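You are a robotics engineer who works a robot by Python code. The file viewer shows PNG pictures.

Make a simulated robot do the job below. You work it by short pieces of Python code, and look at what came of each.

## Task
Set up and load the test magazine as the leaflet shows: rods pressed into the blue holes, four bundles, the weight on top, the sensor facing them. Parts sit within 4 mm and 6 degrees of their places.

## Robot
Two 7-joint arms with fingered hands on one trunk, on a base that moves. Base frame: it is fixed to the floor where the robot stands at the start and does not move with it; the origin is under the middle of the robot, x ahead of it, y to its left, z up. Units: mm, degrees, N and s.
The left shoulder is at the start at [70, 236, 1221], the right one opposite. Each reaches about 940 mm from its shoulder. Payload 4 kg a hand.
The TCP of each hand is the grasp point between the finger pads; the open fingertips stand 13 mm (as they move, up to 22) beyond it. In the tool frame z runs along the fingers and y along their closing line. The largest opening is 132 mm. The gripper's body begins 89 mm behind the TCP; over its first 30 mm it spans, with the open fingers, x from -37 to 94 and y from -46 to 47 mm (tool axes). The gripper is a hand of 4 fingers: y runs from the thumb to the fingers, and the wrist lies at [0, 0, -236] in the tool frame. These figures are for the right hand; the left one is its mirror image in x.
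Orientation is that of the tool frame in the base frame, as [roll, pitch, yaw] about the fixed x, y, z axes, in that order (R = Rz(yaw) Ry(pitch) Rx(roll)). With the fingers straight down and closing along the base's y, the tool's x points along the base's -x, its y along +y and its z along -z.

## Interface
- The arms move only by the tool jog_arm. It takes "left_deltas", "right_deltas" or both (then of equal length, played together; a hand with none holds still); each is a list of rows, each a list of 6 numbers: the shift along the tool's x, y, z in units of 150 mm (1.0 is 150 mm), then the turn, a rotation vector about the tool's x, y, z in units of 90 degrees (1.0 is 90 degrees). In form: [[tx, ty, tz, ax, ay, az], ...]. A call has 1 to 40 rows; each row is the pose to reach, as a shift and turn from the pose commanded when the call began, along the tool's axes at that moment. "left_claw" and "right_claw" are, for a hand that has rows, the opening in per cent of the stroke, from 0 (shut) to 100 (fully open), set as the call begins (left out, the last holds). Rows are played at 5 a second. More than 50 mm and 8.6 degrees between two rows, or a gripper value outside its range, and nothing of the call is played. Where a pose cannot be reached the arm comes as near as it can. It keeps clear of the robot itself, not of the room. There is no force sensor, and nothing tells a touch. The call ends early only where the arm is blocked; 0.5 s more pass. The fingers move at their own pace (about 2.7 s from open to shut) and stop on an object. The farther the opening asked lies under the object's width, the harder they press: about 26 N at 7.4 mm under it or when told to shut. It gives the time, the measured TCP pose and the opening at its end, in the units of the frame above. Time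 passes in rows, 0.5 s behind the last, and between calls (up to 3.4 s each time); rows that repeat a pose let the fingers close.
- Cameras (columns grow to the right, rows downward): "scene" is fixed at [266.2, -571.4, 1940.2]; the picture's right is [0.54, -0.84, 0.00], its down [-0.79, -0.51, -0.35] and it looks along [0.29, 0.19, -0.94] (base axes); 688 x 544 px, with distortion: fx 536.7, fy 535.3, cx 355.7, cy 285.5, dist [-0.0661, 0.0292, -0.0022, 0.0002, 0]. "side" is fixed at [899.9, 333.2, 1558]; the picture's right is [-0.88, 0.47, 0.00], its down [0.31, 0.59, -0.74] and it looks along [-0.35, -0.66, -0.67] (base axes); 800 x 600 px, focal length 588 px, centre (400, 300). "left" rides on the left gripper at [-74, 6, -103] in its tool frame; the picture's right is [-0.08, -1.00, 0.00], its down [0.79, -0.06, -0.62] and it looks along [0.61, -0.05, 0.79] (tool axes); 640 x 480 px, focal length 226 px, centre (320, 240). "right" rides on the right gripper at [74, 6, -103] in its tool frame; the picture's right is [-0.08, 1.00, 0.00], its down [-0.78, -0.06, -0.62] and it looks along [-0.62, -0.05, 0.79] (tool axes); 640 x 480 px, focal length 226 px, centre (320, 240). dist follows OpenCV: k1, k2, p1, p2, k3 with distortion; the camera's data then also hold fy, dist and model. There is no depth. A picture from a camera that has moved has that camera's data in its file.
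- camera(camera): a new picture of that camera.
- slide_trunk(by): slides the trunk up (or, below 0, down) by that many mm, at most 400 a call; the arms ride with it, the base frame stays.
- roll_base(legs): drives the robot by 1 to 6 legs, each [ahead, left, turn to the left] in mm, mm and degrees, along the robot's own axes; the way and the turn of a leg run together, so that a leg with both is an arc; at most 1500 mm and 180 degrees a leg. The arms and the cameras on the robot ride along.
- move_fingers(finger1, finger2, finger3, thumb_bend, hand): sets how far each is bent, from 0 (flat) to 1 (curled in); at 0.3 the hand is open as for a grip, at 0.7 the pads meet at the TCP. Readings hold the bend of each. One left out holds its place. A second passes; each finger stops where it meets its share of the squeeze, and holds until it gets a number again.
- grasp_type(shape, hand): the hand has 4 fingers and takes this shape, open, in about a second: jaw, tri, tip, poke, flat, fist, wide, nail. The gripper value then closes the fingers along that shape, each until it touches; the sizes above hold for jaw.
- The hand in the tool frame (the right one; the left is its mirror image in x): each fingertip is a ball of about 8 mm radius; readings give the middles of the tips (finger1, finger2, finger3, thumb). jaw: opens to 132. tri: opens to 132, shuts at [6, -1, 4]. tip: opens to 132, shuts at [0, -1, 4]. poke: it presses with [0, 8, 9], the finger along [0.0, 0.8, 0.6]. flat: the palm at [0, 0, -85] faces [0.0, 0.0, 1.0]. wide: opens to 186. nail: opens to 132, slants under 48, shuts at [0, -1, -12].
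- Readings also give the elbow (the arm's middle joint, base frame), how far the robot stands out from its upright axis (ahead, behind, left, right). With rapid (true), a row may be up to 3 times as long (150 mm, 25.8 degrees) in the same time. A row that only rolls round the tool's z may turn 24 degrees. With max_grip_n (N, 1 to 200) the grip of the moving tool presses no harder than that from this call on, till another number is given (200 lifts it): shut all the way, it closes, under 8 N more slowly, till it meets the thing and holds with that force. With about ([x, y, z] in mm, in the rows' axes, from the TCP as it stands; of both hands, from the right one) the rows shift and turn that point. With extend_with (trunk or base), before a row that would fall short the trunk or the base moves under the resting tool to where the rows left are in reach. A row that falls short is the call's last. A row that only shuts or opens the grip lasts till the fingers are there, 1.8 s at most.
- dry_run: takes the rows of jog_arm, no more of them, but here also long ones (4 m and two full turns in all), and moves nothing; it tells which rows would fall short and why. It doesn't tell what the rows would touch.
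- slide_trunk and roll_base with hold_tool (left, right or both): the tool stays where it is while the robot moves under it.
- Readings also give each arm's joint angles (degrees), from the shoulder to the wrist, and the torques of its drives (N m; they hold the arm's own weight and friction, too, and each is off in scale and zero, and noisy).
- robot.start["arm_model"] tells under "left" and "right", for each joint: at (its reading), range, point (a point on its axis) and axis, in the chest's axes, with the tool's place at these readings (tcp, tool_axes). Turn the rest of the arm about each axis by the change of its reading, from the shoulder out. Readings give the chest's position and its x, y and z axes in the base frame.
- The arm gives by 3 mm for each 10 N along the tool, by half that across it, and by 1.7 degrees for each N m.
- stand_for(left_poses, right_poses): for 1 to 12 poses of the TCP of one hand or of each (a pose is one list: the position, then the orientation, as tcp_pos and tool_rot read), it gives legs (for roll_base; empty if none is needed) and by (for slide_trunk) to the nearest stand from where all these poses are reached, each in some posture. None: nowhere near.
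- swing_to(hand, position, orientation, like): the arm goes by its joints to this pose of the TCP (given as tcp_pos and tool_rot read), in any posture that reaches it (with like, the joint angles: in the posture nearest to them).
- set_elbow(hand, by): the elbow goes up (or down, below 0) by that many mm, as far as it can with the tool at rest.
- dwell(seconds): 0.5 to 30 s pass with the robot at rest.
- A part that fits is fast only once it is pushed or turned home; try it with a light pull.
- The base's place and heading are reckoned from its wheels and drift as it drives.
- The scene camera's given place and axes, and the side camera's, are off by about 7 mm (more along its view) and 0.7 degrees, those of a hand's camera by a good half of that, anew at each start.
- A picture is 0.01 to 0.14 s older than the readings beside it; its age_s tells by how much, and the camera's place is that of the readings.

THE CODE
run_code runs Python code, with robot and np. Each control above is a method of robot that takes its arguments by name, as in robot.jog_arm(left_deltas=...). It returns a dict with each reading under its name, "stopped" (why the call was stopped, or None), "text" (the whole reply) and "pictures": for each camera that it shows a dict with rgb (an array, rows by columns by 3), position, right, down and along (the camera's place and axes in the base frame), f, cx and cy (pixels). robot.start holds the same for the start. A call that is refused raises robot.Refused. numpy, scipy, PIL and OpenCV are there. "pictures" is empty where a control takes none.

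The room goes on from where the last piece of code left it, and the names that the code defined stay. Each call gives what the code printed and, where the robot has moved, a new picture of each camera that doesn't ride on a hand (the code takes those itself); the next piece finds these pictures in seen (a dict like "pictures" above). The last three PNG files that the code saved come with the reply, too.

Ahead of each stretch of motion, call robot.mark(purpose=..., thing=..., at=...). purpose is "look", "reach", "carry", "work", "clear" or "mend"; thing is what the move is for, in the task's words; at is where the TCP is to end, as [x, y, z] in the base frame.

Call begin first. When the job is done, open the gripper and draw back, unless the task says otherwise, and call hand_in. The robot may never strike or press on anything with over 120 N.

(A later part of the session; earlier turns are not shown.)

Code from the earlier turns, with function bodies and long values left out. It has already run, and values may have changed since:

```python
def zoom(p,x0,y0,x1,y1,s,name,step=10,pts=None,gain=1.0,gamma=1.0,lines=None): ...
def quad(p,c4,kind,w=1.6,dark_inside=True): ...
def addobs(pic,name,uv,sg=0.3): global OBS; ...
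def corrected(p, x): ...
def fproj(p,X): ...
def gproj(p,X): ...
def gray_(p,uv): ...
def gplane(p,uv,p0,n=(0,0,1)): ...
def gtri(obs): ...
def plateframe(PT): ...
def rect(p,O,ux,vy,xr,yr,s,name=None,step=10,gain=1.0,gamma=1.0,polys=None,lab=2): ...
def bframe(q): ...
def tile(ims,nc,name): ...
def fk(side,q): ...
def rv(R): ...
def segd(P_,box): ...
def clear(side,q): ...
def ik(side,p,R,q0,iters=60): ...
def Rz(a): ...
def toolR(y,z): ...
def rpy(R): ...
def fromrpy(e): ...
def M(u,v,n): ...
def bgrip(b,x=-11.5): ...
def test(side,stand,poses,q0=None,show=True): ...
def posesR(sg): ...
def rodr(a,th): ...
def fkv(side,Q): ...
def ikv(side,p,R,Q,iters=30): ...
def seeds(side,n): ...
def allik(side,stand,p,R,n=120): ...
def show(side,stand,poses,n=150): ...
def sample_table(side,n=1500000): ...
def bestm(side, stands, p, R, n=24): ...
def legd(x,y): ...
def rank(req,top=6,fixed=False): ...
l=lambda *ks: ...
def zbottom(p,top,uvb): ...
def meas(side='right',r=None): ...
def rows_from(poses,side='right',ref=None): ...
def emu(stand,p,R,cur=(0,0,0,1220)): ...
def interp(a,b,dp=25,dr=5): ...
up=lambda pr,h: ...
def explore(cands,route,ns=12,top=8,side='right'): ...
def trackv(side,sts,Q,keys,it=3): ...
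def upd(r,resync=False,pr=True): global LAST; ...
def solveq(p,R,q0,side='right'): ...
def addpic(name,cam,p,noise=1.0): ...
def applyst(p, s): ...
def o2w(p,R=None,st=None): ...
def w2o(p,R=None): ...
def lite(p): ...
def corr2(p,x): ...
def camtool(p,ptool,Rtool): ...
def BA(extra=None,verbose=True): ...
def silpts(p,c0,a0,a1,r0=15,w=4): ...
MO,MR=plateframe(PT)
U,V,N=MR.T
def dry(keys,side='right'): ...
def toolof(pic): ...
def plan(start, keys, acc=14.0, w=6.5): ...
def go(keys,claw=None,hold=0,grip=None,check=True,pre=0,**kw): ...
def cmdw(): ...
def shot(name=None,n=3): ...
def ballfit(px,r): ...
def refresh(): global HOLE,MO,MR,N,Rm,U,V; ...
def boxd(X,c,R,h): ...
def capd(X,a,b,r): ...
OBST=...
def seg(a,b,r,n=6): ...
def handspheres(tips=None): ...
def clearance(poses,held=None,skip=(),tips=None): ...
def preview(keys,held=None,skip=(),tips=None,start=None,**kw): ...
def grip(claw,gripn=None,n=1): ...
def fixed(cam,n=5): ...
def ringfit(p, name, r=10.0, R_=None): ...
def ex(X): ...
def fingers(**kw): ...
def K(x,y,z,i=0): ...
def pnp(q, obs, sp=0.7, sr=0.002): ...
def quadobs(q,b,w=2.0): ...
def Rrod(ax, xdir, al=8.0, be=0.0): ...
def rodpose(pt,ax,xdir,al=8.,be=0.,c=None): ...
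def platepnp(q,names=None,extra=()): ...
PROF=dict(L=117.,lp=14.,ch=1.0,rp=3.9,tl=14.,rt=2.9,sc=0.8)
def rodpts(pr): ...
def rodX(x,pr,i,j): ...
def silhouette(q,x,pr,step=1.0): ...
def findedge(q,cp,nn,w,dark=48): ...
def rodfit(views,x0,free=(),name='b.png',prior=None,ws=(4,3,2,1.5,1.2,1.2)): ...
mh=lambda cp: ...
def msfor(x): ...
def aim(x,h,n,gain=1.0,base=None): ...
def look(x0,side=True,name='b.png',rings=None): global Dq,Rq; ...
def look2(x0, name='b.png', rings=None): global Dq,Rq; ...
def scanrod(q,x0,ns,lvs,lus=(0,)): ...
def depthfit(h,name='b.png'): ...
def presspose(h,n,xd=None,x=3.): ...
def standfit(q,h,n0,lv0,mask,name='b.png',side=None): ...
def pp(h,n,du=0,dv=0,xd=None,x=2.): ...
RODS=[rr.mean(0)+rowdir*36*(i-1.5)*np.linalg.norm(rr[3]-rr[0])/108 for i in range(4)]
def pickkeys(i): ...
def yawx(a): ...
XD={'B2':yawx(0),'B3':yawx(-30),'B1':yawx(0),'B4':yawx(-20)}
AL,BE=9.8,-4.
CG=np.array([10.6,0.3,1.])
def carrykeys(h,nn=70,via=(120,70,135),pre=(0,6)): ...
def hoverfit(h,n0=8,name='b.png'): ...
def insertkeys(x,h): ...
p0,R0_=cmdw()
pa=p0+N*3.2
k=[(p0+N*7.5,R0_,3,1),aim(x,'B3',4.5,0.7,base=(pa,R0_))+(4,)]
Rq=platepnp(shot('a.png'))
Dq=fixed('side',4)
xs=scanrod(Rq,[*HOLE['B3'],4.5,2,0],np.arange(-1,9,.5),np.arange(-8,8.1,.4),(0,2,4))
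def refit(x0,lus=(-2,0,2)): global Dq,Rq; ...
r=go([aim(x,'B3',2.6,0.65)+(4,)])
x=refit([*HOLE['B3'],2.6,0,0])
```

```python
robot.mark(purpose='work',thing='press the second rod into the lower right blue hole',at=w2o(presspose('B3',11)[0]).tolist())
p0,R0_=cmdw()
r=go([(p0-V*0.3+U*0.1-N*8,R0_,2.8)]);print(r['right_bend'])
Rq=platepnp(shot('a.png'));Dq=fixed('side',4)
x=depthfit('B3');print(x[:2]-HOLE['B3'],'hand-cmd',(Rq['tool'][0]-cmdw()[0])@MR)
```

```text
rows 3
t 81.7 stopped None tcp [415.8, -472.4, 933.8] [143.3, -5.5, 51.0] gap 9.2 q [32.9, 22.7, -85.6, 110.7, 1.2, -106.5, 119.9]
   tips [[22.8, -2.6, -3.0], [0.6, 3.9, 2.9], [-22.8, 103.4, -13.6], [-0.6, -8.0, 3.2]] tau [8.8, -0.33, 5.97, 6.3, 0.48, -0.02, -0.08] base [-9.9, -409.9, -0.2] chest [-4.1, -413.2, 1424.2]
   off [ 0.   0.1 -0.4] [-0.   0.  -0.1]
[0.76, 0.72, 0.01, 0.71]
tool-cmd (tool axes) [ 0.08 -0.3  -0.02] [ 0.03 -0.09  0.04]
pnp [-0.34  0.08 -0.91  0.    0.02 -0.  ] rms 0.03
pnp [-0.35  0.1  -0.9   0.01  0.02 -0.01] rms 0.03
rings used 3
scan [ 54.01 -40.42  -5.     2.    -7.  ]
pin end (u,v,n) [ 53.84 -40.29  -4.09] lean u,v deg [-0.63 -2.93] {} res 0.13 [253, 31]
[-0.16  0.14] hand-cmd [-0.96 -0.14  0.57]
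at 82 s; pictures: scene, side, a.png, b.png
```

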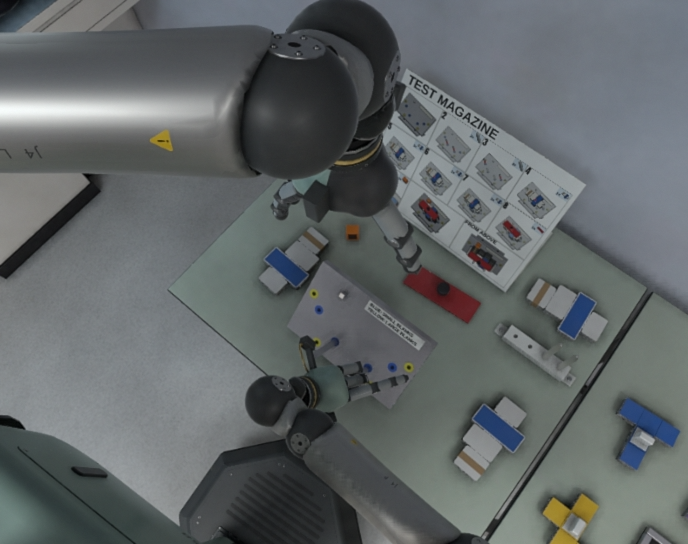

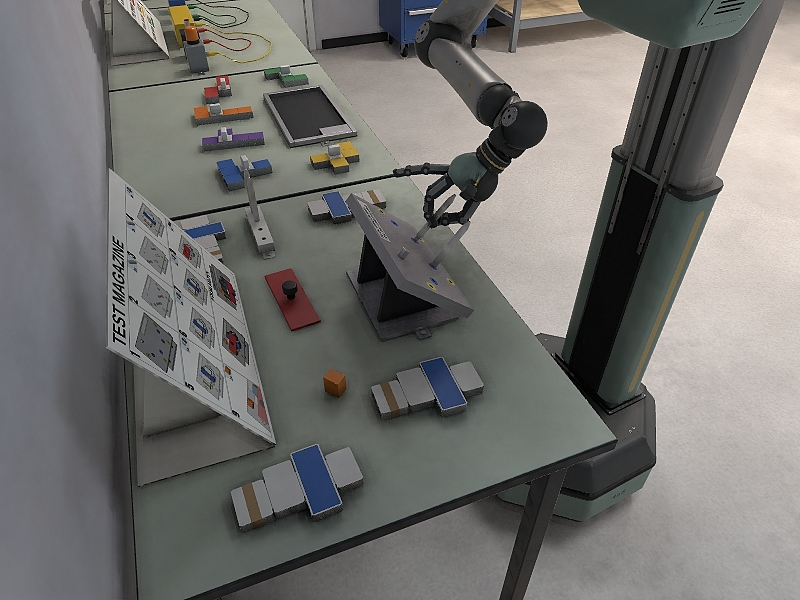

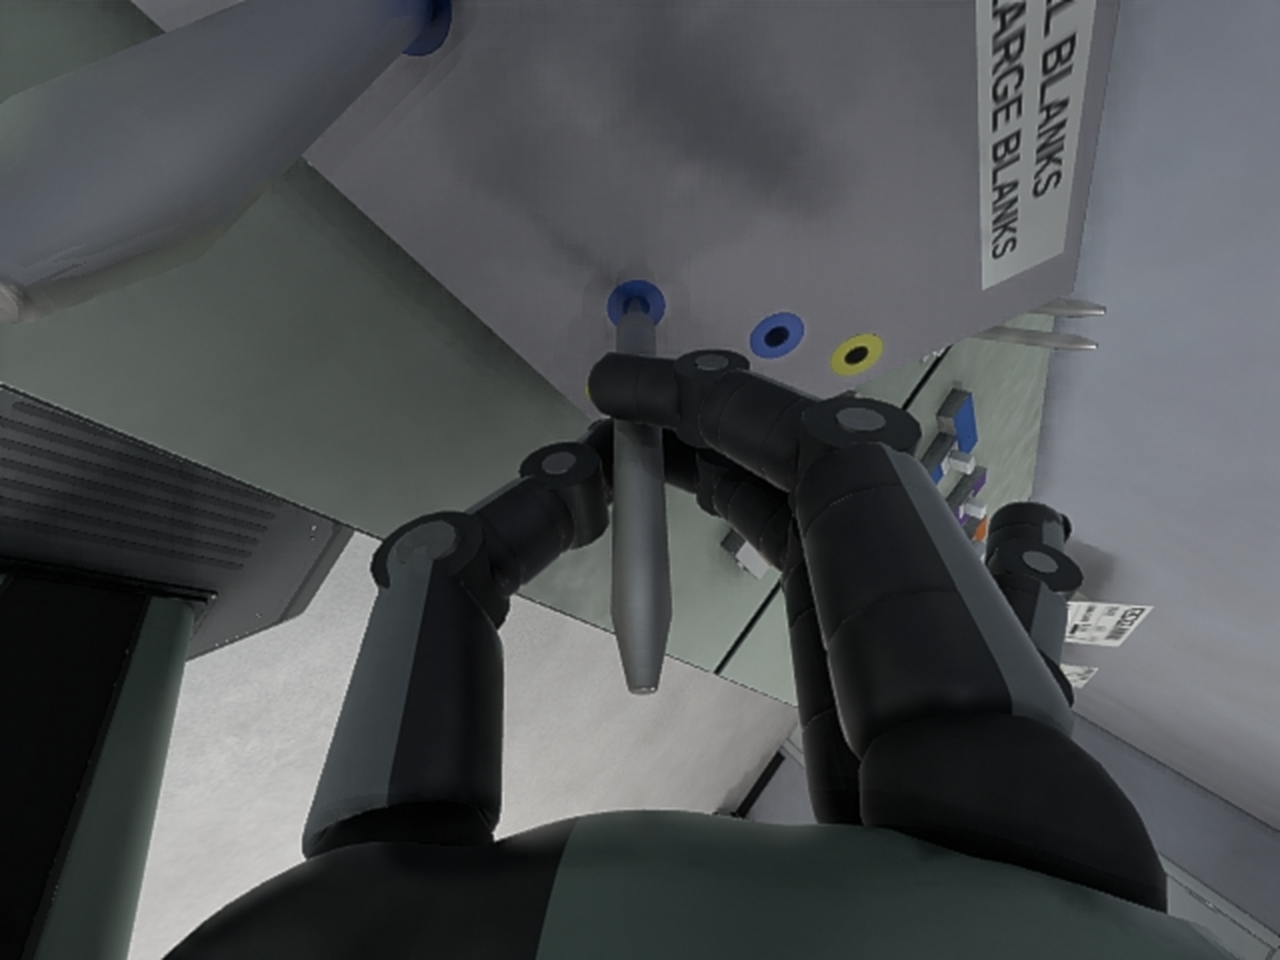

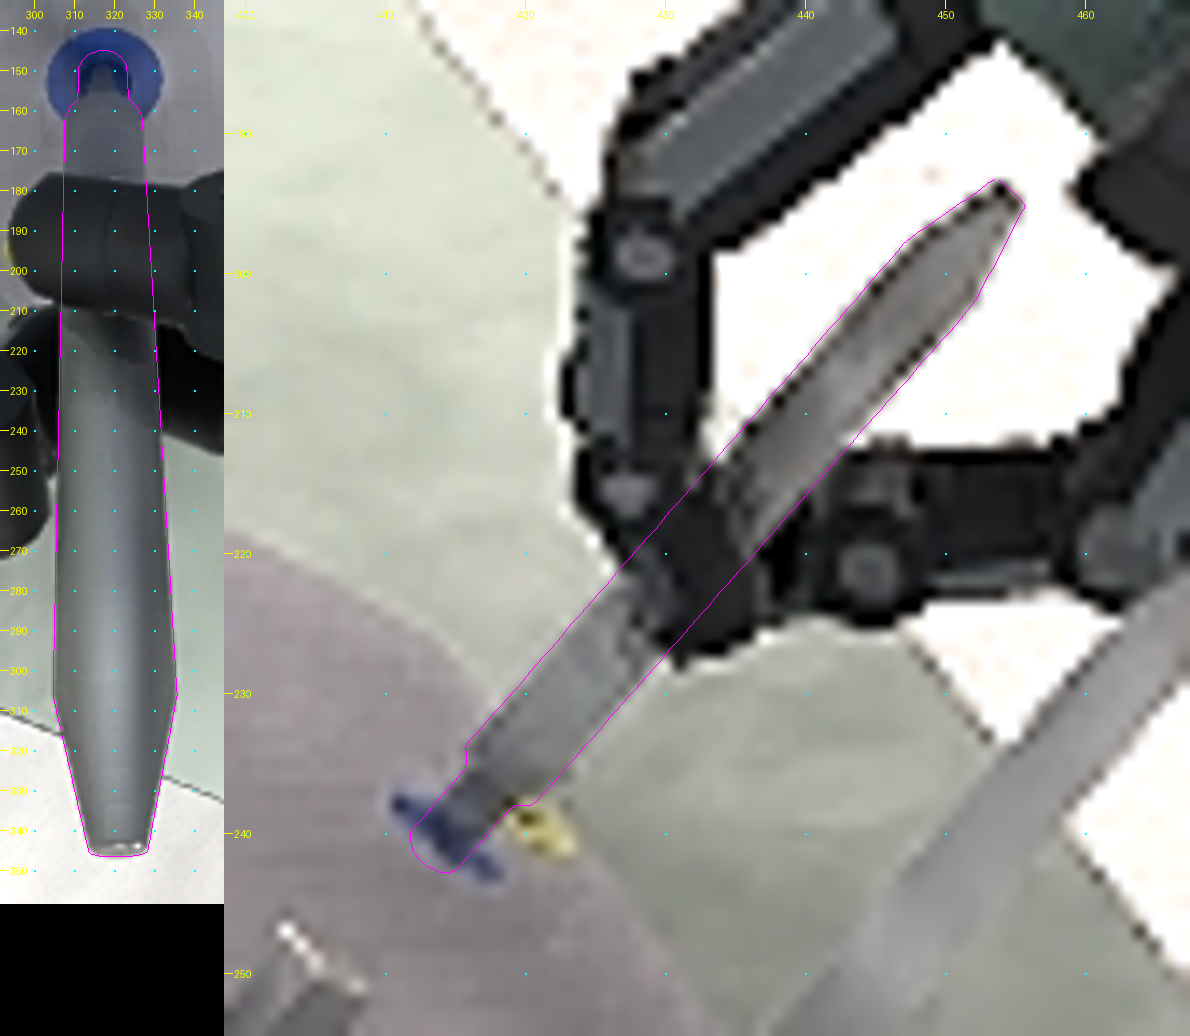

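```python
def seat(x,extra=3.0):
    p0,R0_=cmdw();d=-(U*x[3]+V*x[4])/100*48;rest=9.3+x[2]
    return [(p0+d-N*1.5,R0_,2.2,1),(p0+d-N*(rest+extra),R0_,2.8)]
k=seat(x);preview(k,skip=('foot',))
r=go(k);print(r['right_bend'])
Rq=platepnp(shot('a.png'));Dq=fixed('side',4)
x=depthfit('B3');print(x[:2]-HOLE['B3'],'hand-cmd',(Rq['tool'][0]-cmdw()[0])@MR)
```

```text
clearance 4 rows {'hand:rB2': (25.3, 3)}
rows 4
t 83.0 stopped None tcp [421.2, -472.9, 930.5] [143.4, -5.6, 51.1] gap 9.1 q [32.8, 22.8, -84.9, 109.7, 1.2, -105.2, 119.2]
   tips [[22.8, -2.6, -3.0], [0.0, 5.3, 2.3], [-22.8, 103.4, -13.6], [-0.6, -8.0, 3.2]] tau [8.98, 0.14, 6.44, 4.88, 0.43, 0.1, -0.06] base [-10.0, -409.9, -0.2] chest [-5.8, -411.5, 1423.9]
   off [-1.6  0.9  1.1] [0.1 0.  0. ]
[0.77, 0.72, 0.01, 0.71]
tool-cmd (tool axes) [ 0.2   0.71 -1.95] [ 0.04 -0.05  0.06]
pnp [-0.47 -0.14 -0.    0.01 -0.03 -0.  ] rms 0.03
pnp [-0.45 -0.15  0.02  0.01 -0.03 -0.  ] rms 0.03
rings used 2
scan [ 54.01 -40.42  -9.5   -2.     1.8 ]
pin end (u,v,n) [ 53.88 -40.29  -9.79] lean u,v deg [-0.03  0.35] {} res 0.13 [235, 33]
[-0.13  0.13] hand-cmd [-0.67  0.53  1.68]
at 83 s; pictures: scene, side, a.png, b.png
```

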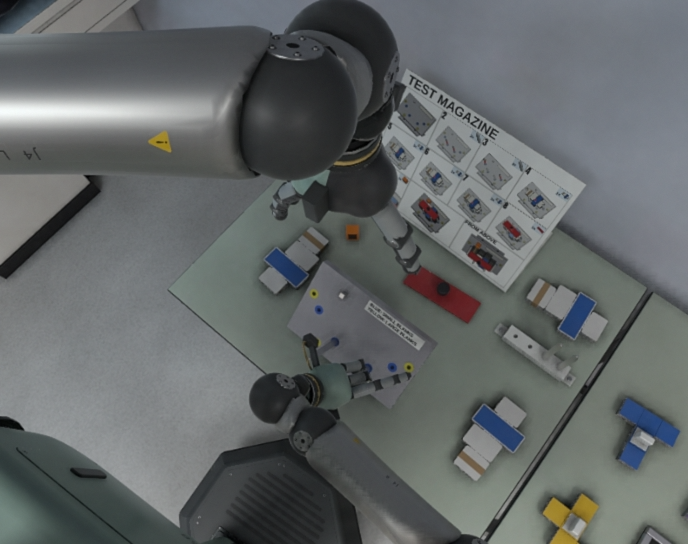

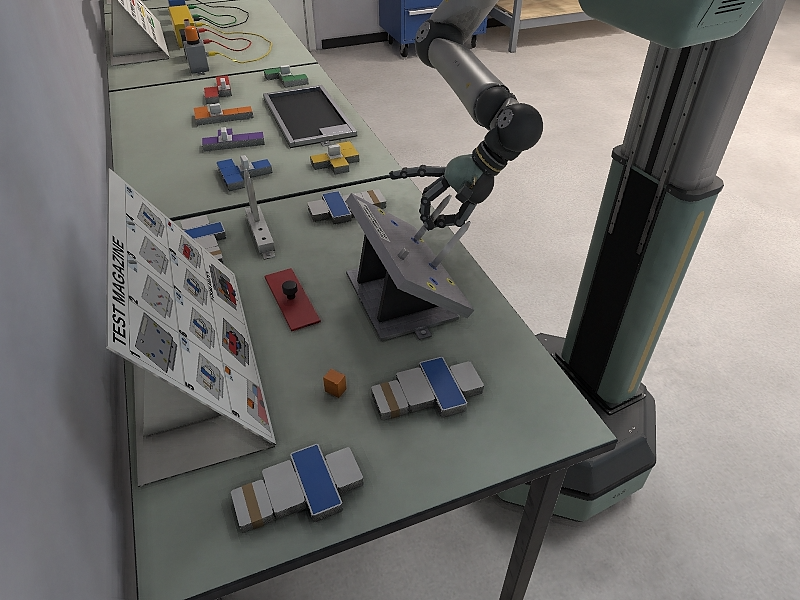

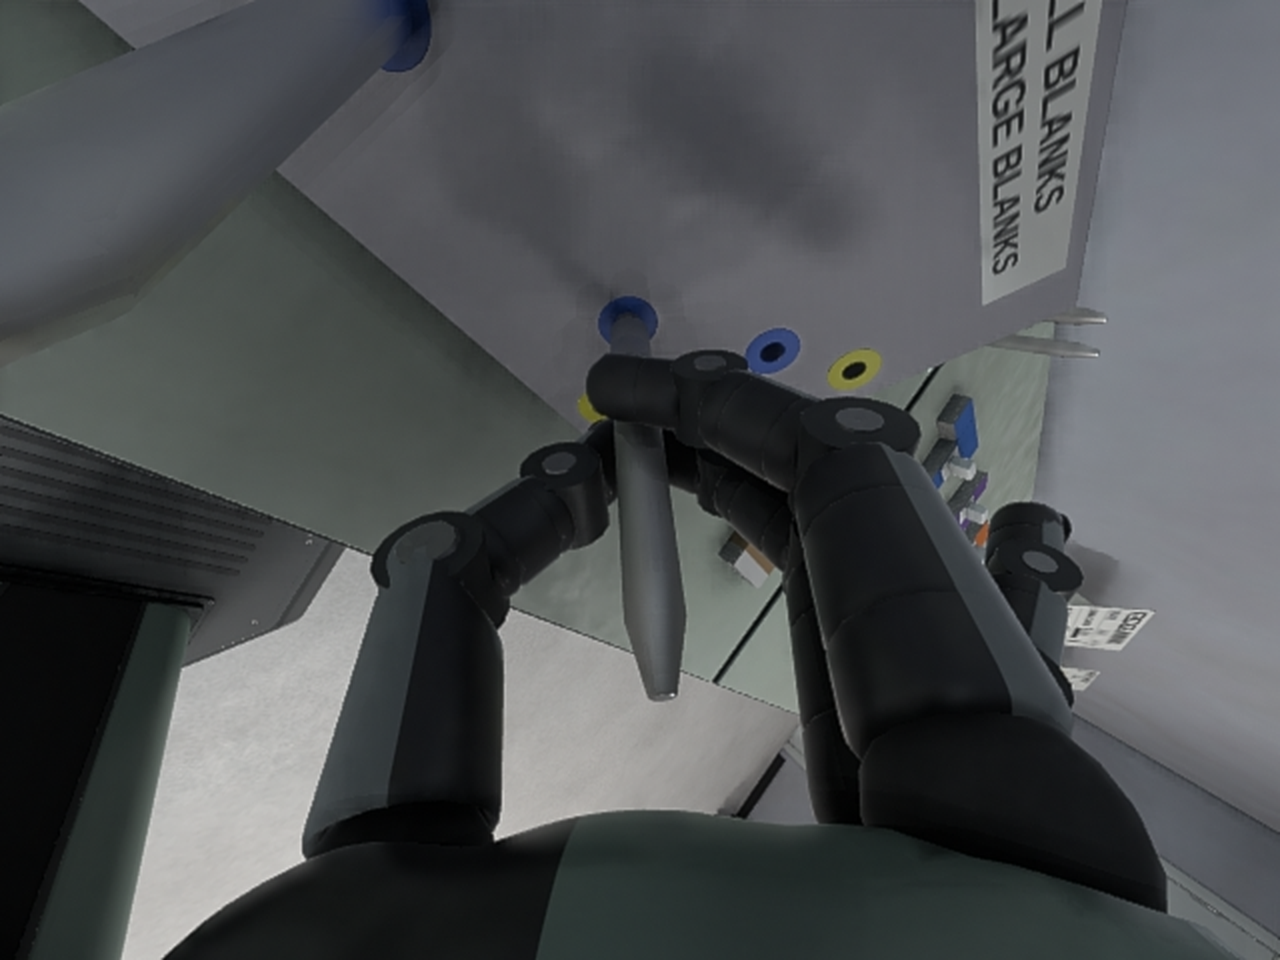

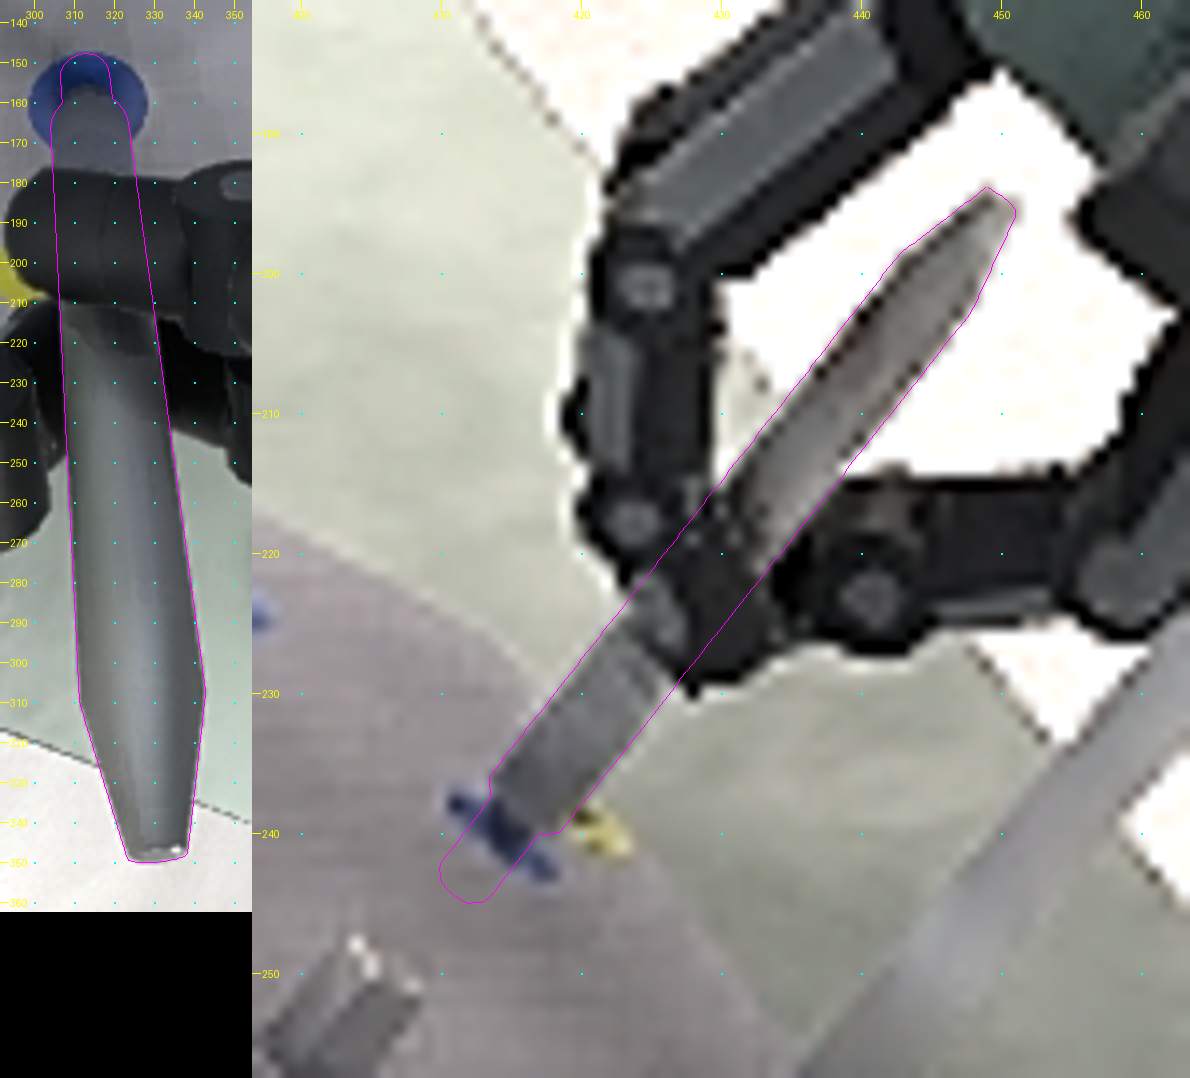

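```python
WT=[[23,103,-13],[0,103,-13],[-23,103,-13],[0,-103,-16]]
def presskeys(h,xd): return [pp(h,24,0,-4,xd)+(7,2),pp(h,16,0,-4,xd)+(4,),pp(h,14,0.3,0.8,xd)+(2.5,),pp(h,3,1.2,0.8,xd)+(3,)]
def presscheck(h):
    global Rq,Dq
    Rq=platepnp(shot('a.png'));Dq=fixed('side',4)
    print('hand in plate',(Rq['tool'][0]-MO)@MR,'hand-cmd',(Rq['tool'][0]-cmdw()[0])@MR)
    c=gproj(Dq,M(*HOLE[h],50))[0].astype(int)
    zoom(Dq,c[0]-45,c[1]-45,c[0]+45,c[1]+45,10,'c.png',gain=1.4,lines=[silhouette(Dq,np.array([*HOLE[h],-15,0,0]),PROF,.5)[0]])
    return standfit(Rq,h,-14.5,-0.5,lambda cp:(cp[:,1]>212)&(cp[:,1]<403))
r=upd(robot.grasp_type(shape='wide',hand='right'))
preview([pp('B3',10,0,0,XD['B3'])+(5,)],skip=('foot',),tips=WT)
r=go(presskeys('B3',XD['B3']),hold=1)
x=presscheck('B3')
```

```text
t 83.9 stopped None tcp [423.1, -473.7, 930.0] [143.2, -5.5, 51.0] gap 37.1 q [32.8, 22.8, -84.9, 109.5, 1.2, -105.1, 119.1]
   tips [[23.3, -0.6, -2.9], [0.5, 7.9, 2.3], [-22.8, 103.4, -13.6], [-0.4, -11.5, 3.3]] tau [8.58, -1.93, 5.99, 6.23, 0.45, -0.17, -0.01] base [-9.9, -409.9, -0.2] chest [-5.0, -411.6, 1422.8]
clearance 8 rows {'hand:table': (28.5, 7), 'hand:plate': (13.0, 7), 'hand:rB2': (25.9, 6)}
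rows 13
t 86.9 stopped None tcp [448.2, -467.3, 906.2] [144.3, -19.1, 60.0] gap 185.8 q [44.2, 30.4, -100.1, 110.6, 1.3, -83.3, 132.3]
   tips [[22.6, 102.8, -13.1], [-0.1, 102.8, -13.9], [-22.8, 103.4, -13.6], [0.6, -102.7, -16.3]] tau [9.66, 4.93, 6.26, -1.39, 0.46, 0.01, -0.03] base [-10.0, -409.9, -0.2] chest [-7.8, -412.9, 1423.5]
   off [-5.6  2.5  5. ] [0.4 0.  0.1]
tool-cmd (tool axes) [ 1.28 -0.71 -7.91] [0.4  0.31 0.09]
pnp [-0.61 -0.06  0.01 -0.   -0.03  0.02] rms 0.01
pnp [-0.62 -0.06 -0.01 -0.   -0.03  0.02] rms 0.01
rings used 2
hand in plate [ 55.05 -41.13  10.88] hand-cmd [-1.88 -0.5   7.88]
depth -14.97 lean [-0.1  -0.52] 0.17 372
at 87 s; pictures: scene, side, a.png, c.png, b.png
```

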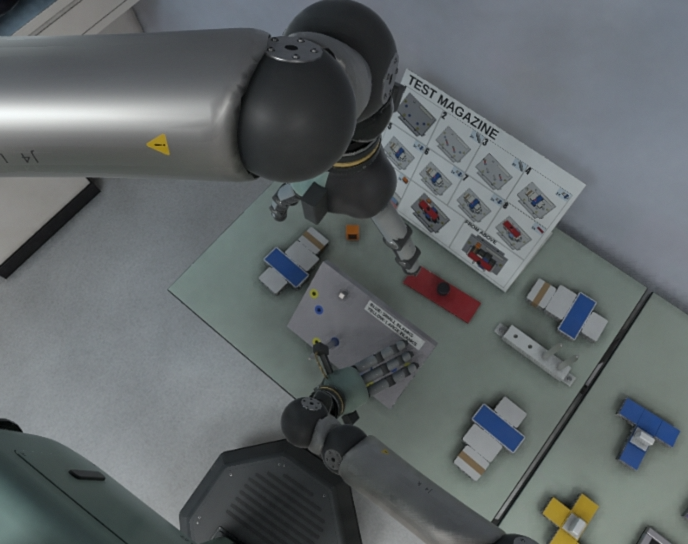

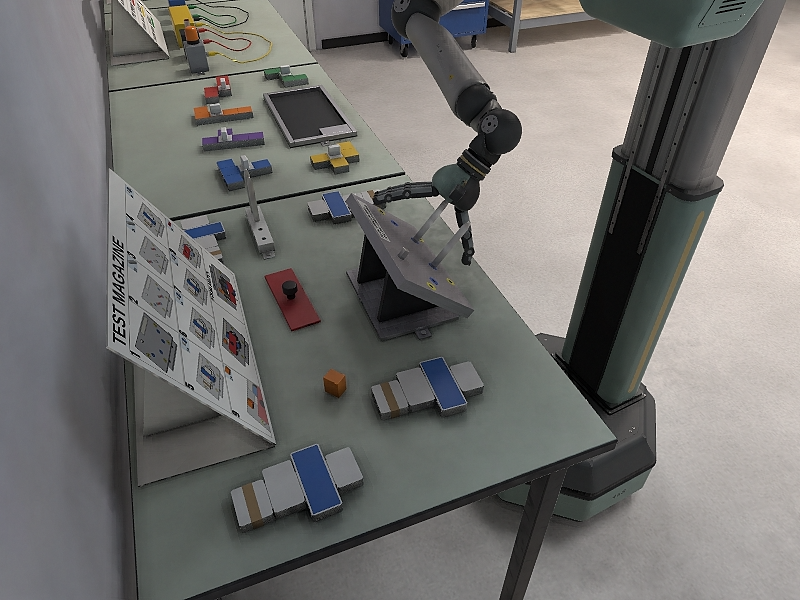

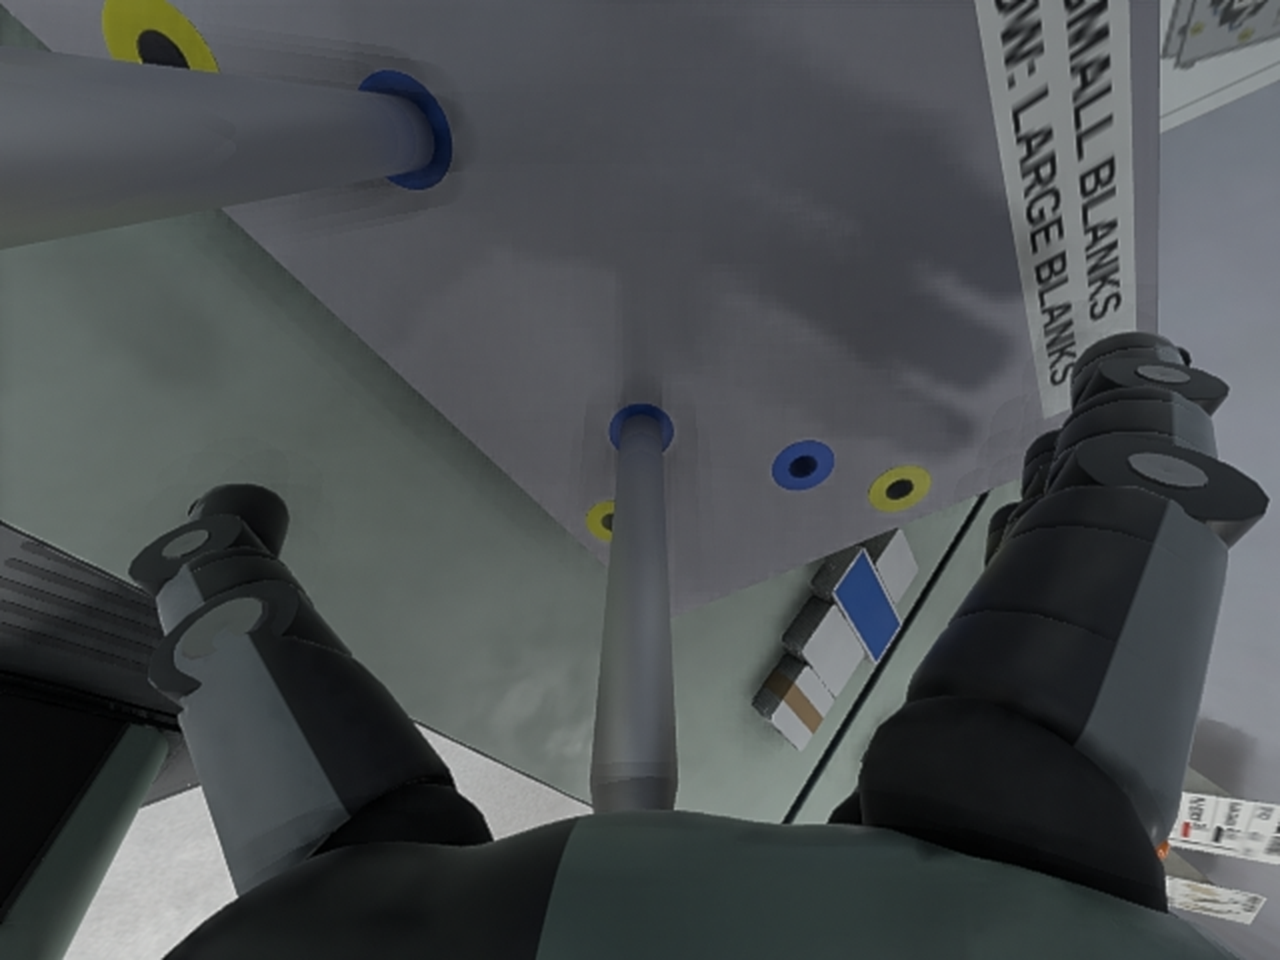

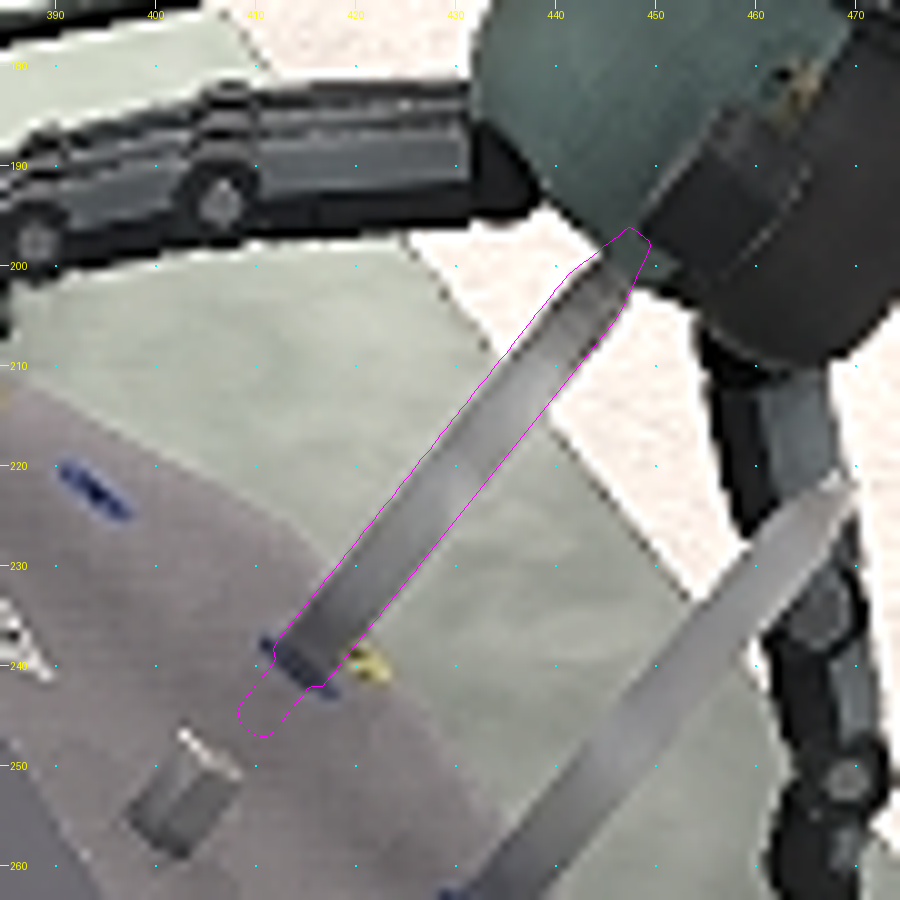

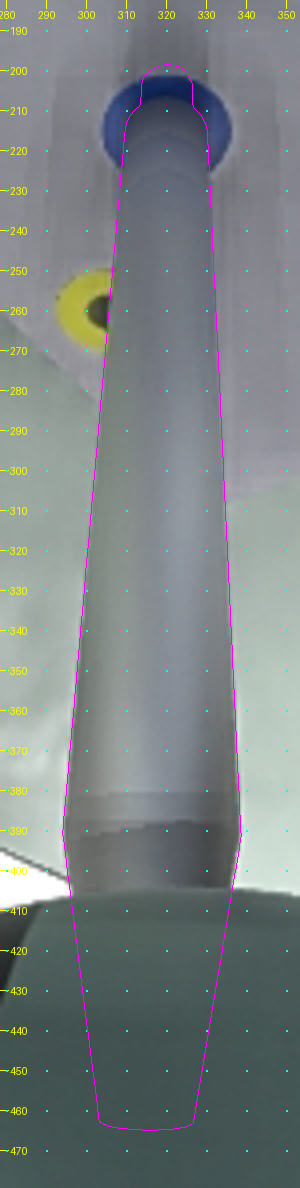

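```python
import inspect
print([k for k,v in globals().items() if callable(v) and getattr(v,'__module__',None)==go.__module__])
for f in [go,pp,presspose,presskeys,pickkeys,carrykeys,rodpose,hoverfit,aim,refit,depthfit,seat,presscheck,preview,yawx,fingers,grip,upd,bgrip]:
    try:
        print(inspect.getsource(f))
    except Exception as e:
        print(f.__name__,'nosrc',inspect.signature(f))
print(XD,RODS,AL,BE,CG,list(OBST))
print(cmdw())
```

```text
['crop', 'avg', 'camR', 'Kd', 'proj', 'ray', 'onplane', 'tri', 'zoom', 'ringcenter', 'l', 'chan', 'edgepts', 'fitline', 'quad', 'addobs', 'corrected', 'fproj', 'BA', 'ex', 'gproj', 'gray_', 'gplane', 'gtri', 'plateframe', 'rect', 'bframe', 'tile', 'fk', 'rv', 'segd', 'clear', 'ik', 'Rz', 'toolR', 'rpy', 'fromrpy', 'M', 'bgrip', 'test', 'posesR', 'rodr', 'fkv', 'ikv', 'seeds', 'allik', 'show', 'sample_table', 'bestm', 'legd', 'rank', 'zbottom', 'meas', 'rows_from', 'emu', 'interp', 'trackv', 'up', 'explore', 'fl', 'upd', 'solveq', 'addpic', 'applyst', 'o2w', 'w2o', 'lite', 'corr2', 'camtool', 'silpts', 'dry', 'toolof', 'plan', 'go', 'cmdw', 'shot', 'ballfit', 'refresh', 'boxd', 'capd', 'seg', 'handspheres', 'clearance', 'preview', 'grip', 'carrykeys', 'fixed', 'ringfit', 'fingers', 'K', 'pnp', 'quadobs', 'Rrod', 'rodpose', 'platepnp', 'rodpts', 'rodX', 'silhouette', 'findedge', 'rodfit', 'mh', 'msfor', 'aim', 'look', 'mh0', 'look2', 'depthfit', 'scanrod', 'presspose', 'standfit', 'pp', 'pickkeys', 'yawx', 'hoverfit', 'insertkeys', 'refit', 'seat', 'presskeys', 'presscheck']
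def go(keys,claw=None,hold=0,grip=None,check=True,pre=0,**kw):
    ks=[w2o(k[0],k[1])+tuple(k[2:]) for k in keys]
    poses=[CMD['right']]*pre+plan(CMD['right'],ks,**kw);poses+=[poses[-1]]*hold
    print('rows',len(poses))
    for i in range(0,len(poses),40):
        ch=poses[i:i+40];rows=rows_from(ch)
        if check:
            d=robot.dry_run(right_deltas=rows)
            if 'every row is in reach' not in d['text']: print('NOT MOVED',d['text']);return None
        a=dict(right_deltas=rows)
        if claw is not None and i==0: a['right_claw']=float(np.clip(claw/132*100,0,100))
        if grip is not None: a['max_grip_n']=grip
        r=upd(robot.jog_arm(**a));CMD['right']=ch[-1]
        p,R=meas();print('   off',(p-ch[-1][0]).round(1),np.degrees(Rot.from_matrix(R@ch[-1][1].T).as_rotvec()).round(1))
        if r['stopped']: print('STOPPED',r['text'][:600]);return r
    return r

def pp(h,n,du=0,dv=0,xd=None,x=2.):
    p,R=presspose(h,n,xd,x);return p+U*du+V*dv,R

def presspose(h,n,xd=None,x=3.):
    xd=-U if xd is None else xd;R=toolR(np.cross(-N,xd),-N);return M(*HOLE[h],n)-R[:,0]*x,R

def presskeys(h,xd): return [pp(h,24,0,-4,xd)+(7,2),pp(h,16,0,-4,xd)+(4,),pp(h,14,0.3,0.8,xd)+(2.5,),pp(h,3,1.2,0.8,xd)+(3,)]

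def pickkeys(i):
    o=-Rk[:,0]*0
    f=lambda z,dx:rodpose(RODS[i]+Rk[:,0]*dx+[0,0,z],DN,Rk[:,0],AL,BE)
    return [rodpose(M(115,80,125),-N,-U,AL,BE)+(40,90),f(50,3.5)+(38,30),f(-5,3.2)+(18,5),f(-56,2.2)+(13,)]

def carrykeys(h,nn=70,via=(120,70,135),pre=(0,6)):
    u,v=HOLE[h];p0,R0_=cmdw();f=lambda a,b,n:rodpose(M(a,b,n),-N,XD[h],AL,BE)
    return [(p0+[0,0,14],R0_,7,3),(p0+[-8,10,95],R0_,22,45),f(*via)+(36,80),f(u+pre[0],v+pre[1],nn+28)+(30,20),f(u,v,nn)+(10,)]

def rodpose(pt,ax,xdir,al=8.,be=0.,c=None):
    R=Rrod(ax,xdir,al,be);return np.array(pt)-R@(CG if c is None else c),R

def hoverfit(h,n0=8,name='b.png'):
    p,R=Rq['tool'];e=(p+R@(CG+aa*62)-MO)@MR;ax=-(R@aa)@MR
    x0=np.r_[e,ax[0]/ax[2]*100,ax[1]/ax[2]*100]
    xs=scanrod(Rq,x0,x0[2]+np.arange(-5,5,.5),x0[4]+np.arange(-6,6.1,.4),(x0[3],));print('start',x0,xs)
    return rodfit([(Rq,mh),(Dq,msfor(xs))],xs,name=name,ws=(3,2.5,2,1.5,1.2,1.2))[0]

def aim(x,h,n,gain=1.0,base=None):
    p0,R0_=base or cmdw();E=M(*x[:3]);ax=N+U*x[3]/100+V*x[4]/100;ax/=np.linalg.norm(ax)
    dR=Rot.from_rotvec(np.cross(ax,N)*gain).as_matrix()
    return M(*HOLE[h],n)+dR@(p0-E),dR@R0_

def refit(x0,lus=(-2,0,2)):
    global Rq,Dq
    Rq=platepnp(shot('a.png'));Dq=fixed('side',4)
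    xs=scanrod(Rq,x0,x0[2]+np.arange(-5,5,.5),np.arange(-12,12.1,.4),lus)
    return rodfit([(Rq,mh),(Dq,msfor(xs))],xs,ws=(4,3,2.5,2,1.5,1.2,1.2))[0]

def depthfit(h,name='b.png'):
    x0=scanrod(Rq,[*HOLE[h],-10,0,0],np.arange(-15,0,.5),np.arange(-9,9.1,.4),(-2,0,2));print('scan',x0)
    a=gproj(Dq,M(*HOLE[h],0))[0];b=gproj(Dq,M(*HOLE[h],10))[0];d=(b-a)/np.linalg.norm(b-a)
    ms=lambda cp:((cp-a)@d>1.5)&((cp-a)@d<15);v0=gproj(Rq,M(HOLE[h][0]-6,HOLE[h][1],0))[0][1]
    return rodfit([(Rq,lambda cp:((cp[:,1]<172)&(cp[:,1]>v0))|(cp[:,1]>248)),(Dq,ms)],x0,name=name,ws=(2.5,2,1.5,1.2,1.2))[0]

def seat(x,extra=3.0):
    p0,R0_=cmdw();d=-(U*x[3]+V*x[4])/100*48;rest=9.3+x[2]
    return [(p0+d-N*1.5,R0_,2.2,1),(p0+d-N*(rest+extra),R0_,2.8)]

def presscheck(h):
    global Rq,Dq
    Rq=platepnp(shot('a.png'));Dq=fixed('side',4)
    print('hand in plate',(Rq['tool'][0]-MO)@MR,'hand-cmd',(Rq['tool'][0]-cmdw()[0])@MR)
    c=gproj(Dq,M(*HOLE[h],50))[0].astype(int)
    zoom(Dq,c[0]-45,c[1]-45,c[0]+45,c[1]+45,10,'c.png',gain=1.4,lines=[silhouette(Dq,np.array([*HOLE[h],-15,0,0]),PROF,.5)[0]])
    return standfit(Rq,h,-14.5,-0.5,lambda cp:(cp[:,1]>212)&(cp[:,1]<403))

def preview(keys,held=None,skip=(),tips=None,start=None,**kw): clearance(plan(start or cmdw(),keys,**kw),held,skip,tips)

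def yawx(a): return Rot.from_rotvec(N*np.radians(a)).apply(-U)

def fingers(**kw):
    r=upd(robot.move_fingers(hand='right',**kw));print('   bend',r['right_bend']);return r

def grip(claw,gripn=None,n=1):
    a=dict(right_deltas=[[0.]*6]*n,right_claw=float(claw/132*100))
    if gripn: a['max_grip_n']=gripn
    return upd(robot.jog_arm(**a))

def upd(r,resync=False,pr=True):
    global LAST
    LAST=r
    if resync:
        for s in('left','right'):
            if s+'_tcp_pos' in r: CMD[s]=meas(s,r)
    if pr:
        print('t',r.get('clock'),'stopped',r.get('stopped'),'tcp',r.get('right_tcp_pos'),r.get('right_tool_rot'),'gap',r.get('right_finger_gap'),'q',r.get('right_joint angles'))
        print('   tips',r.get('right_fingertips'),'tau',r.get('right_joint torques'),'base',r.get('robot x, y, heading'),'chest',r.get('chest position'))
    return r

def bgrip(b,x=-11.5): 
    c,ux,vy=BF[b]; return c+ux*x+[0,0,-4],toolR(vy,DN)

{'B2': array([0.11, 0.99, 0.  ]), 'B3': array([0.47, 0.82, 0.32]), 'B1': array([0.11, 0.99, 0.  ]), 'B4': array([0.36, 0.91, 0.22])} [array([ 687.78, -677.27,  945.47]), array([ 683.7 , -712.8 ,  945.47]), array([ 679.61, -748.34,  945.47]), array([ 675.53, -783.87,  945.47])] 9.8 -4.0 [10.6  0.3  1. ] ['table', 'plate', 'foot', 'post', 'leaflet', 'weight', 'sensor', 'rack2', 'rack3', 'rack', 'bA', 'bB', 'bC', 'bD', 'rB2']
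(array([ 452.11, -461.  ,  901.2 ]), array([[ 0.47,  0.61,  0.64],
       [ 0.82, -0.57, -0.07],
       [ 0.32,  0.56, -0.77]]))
at 87 s; pictures: none, as the robot has not moved
```

```python
h='B3';xd=XD[h]
robot.mark(purpose='clear',thing='rod in blue hole B3',at=[float(v) for v in pp(h,130,15,8)[0]])
go([pp(h,25,0,0,xd)+(6,3),pp(h,105,0,0,xd)+(22,15),pp(h,130,15,8)+(22,)])
OBST['rB3']=lambda X:capd(X,M(*HOLE['B3'],0),M(*HOLE['B3'],100),6)
Dq=fixed('side',4);Sq=fixed('scene',4)
c=gproj(Dq,M(0,-20,40))[0].astype(int)
zoom(Dq,c[0]-110,c[1]-90,c[0]+110,c[1]+90,5,'c.png',gain=1.3,lines=[silhouette(Dq,np.array([*HOLE[k],-15,0,0]),PROF,.5)[0] for k in('B2','B3')])
c=gproj(Sq,RODS[2])[0].astype(int)
zoom(Sq,c[0]-70,c[1]-60,c[0]+70,c[1]+70,7,'b.png',gain=1.3)
```

```text
rows 13
t 90.1 stopped None tcp [378.6, -475.5, 1004.3] [140.2, 0.1, 83.6] gap 185.8 q [41.4, 33.8, -95.1, 132.0, -4.1, -102.4, 103.2]
   tips [[22.6, 102.8, -13.1], [-0.1, 102.8, -13.9], [-22.8, 103.4, -13.6], [0.6, -102.7, -16.3]] tau [8.11, 0.81, 5.17, 6.85, 0.45, -0.18, 0.07] base [-9.9, -409.9, -0.2] chest [-4.0, -412.2, 1423.3]
   off [1.2 0.2 0.5] [-0.1  0.2 -0.2]
at 90 s; pictures: scene, side, c.png, b.png
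```

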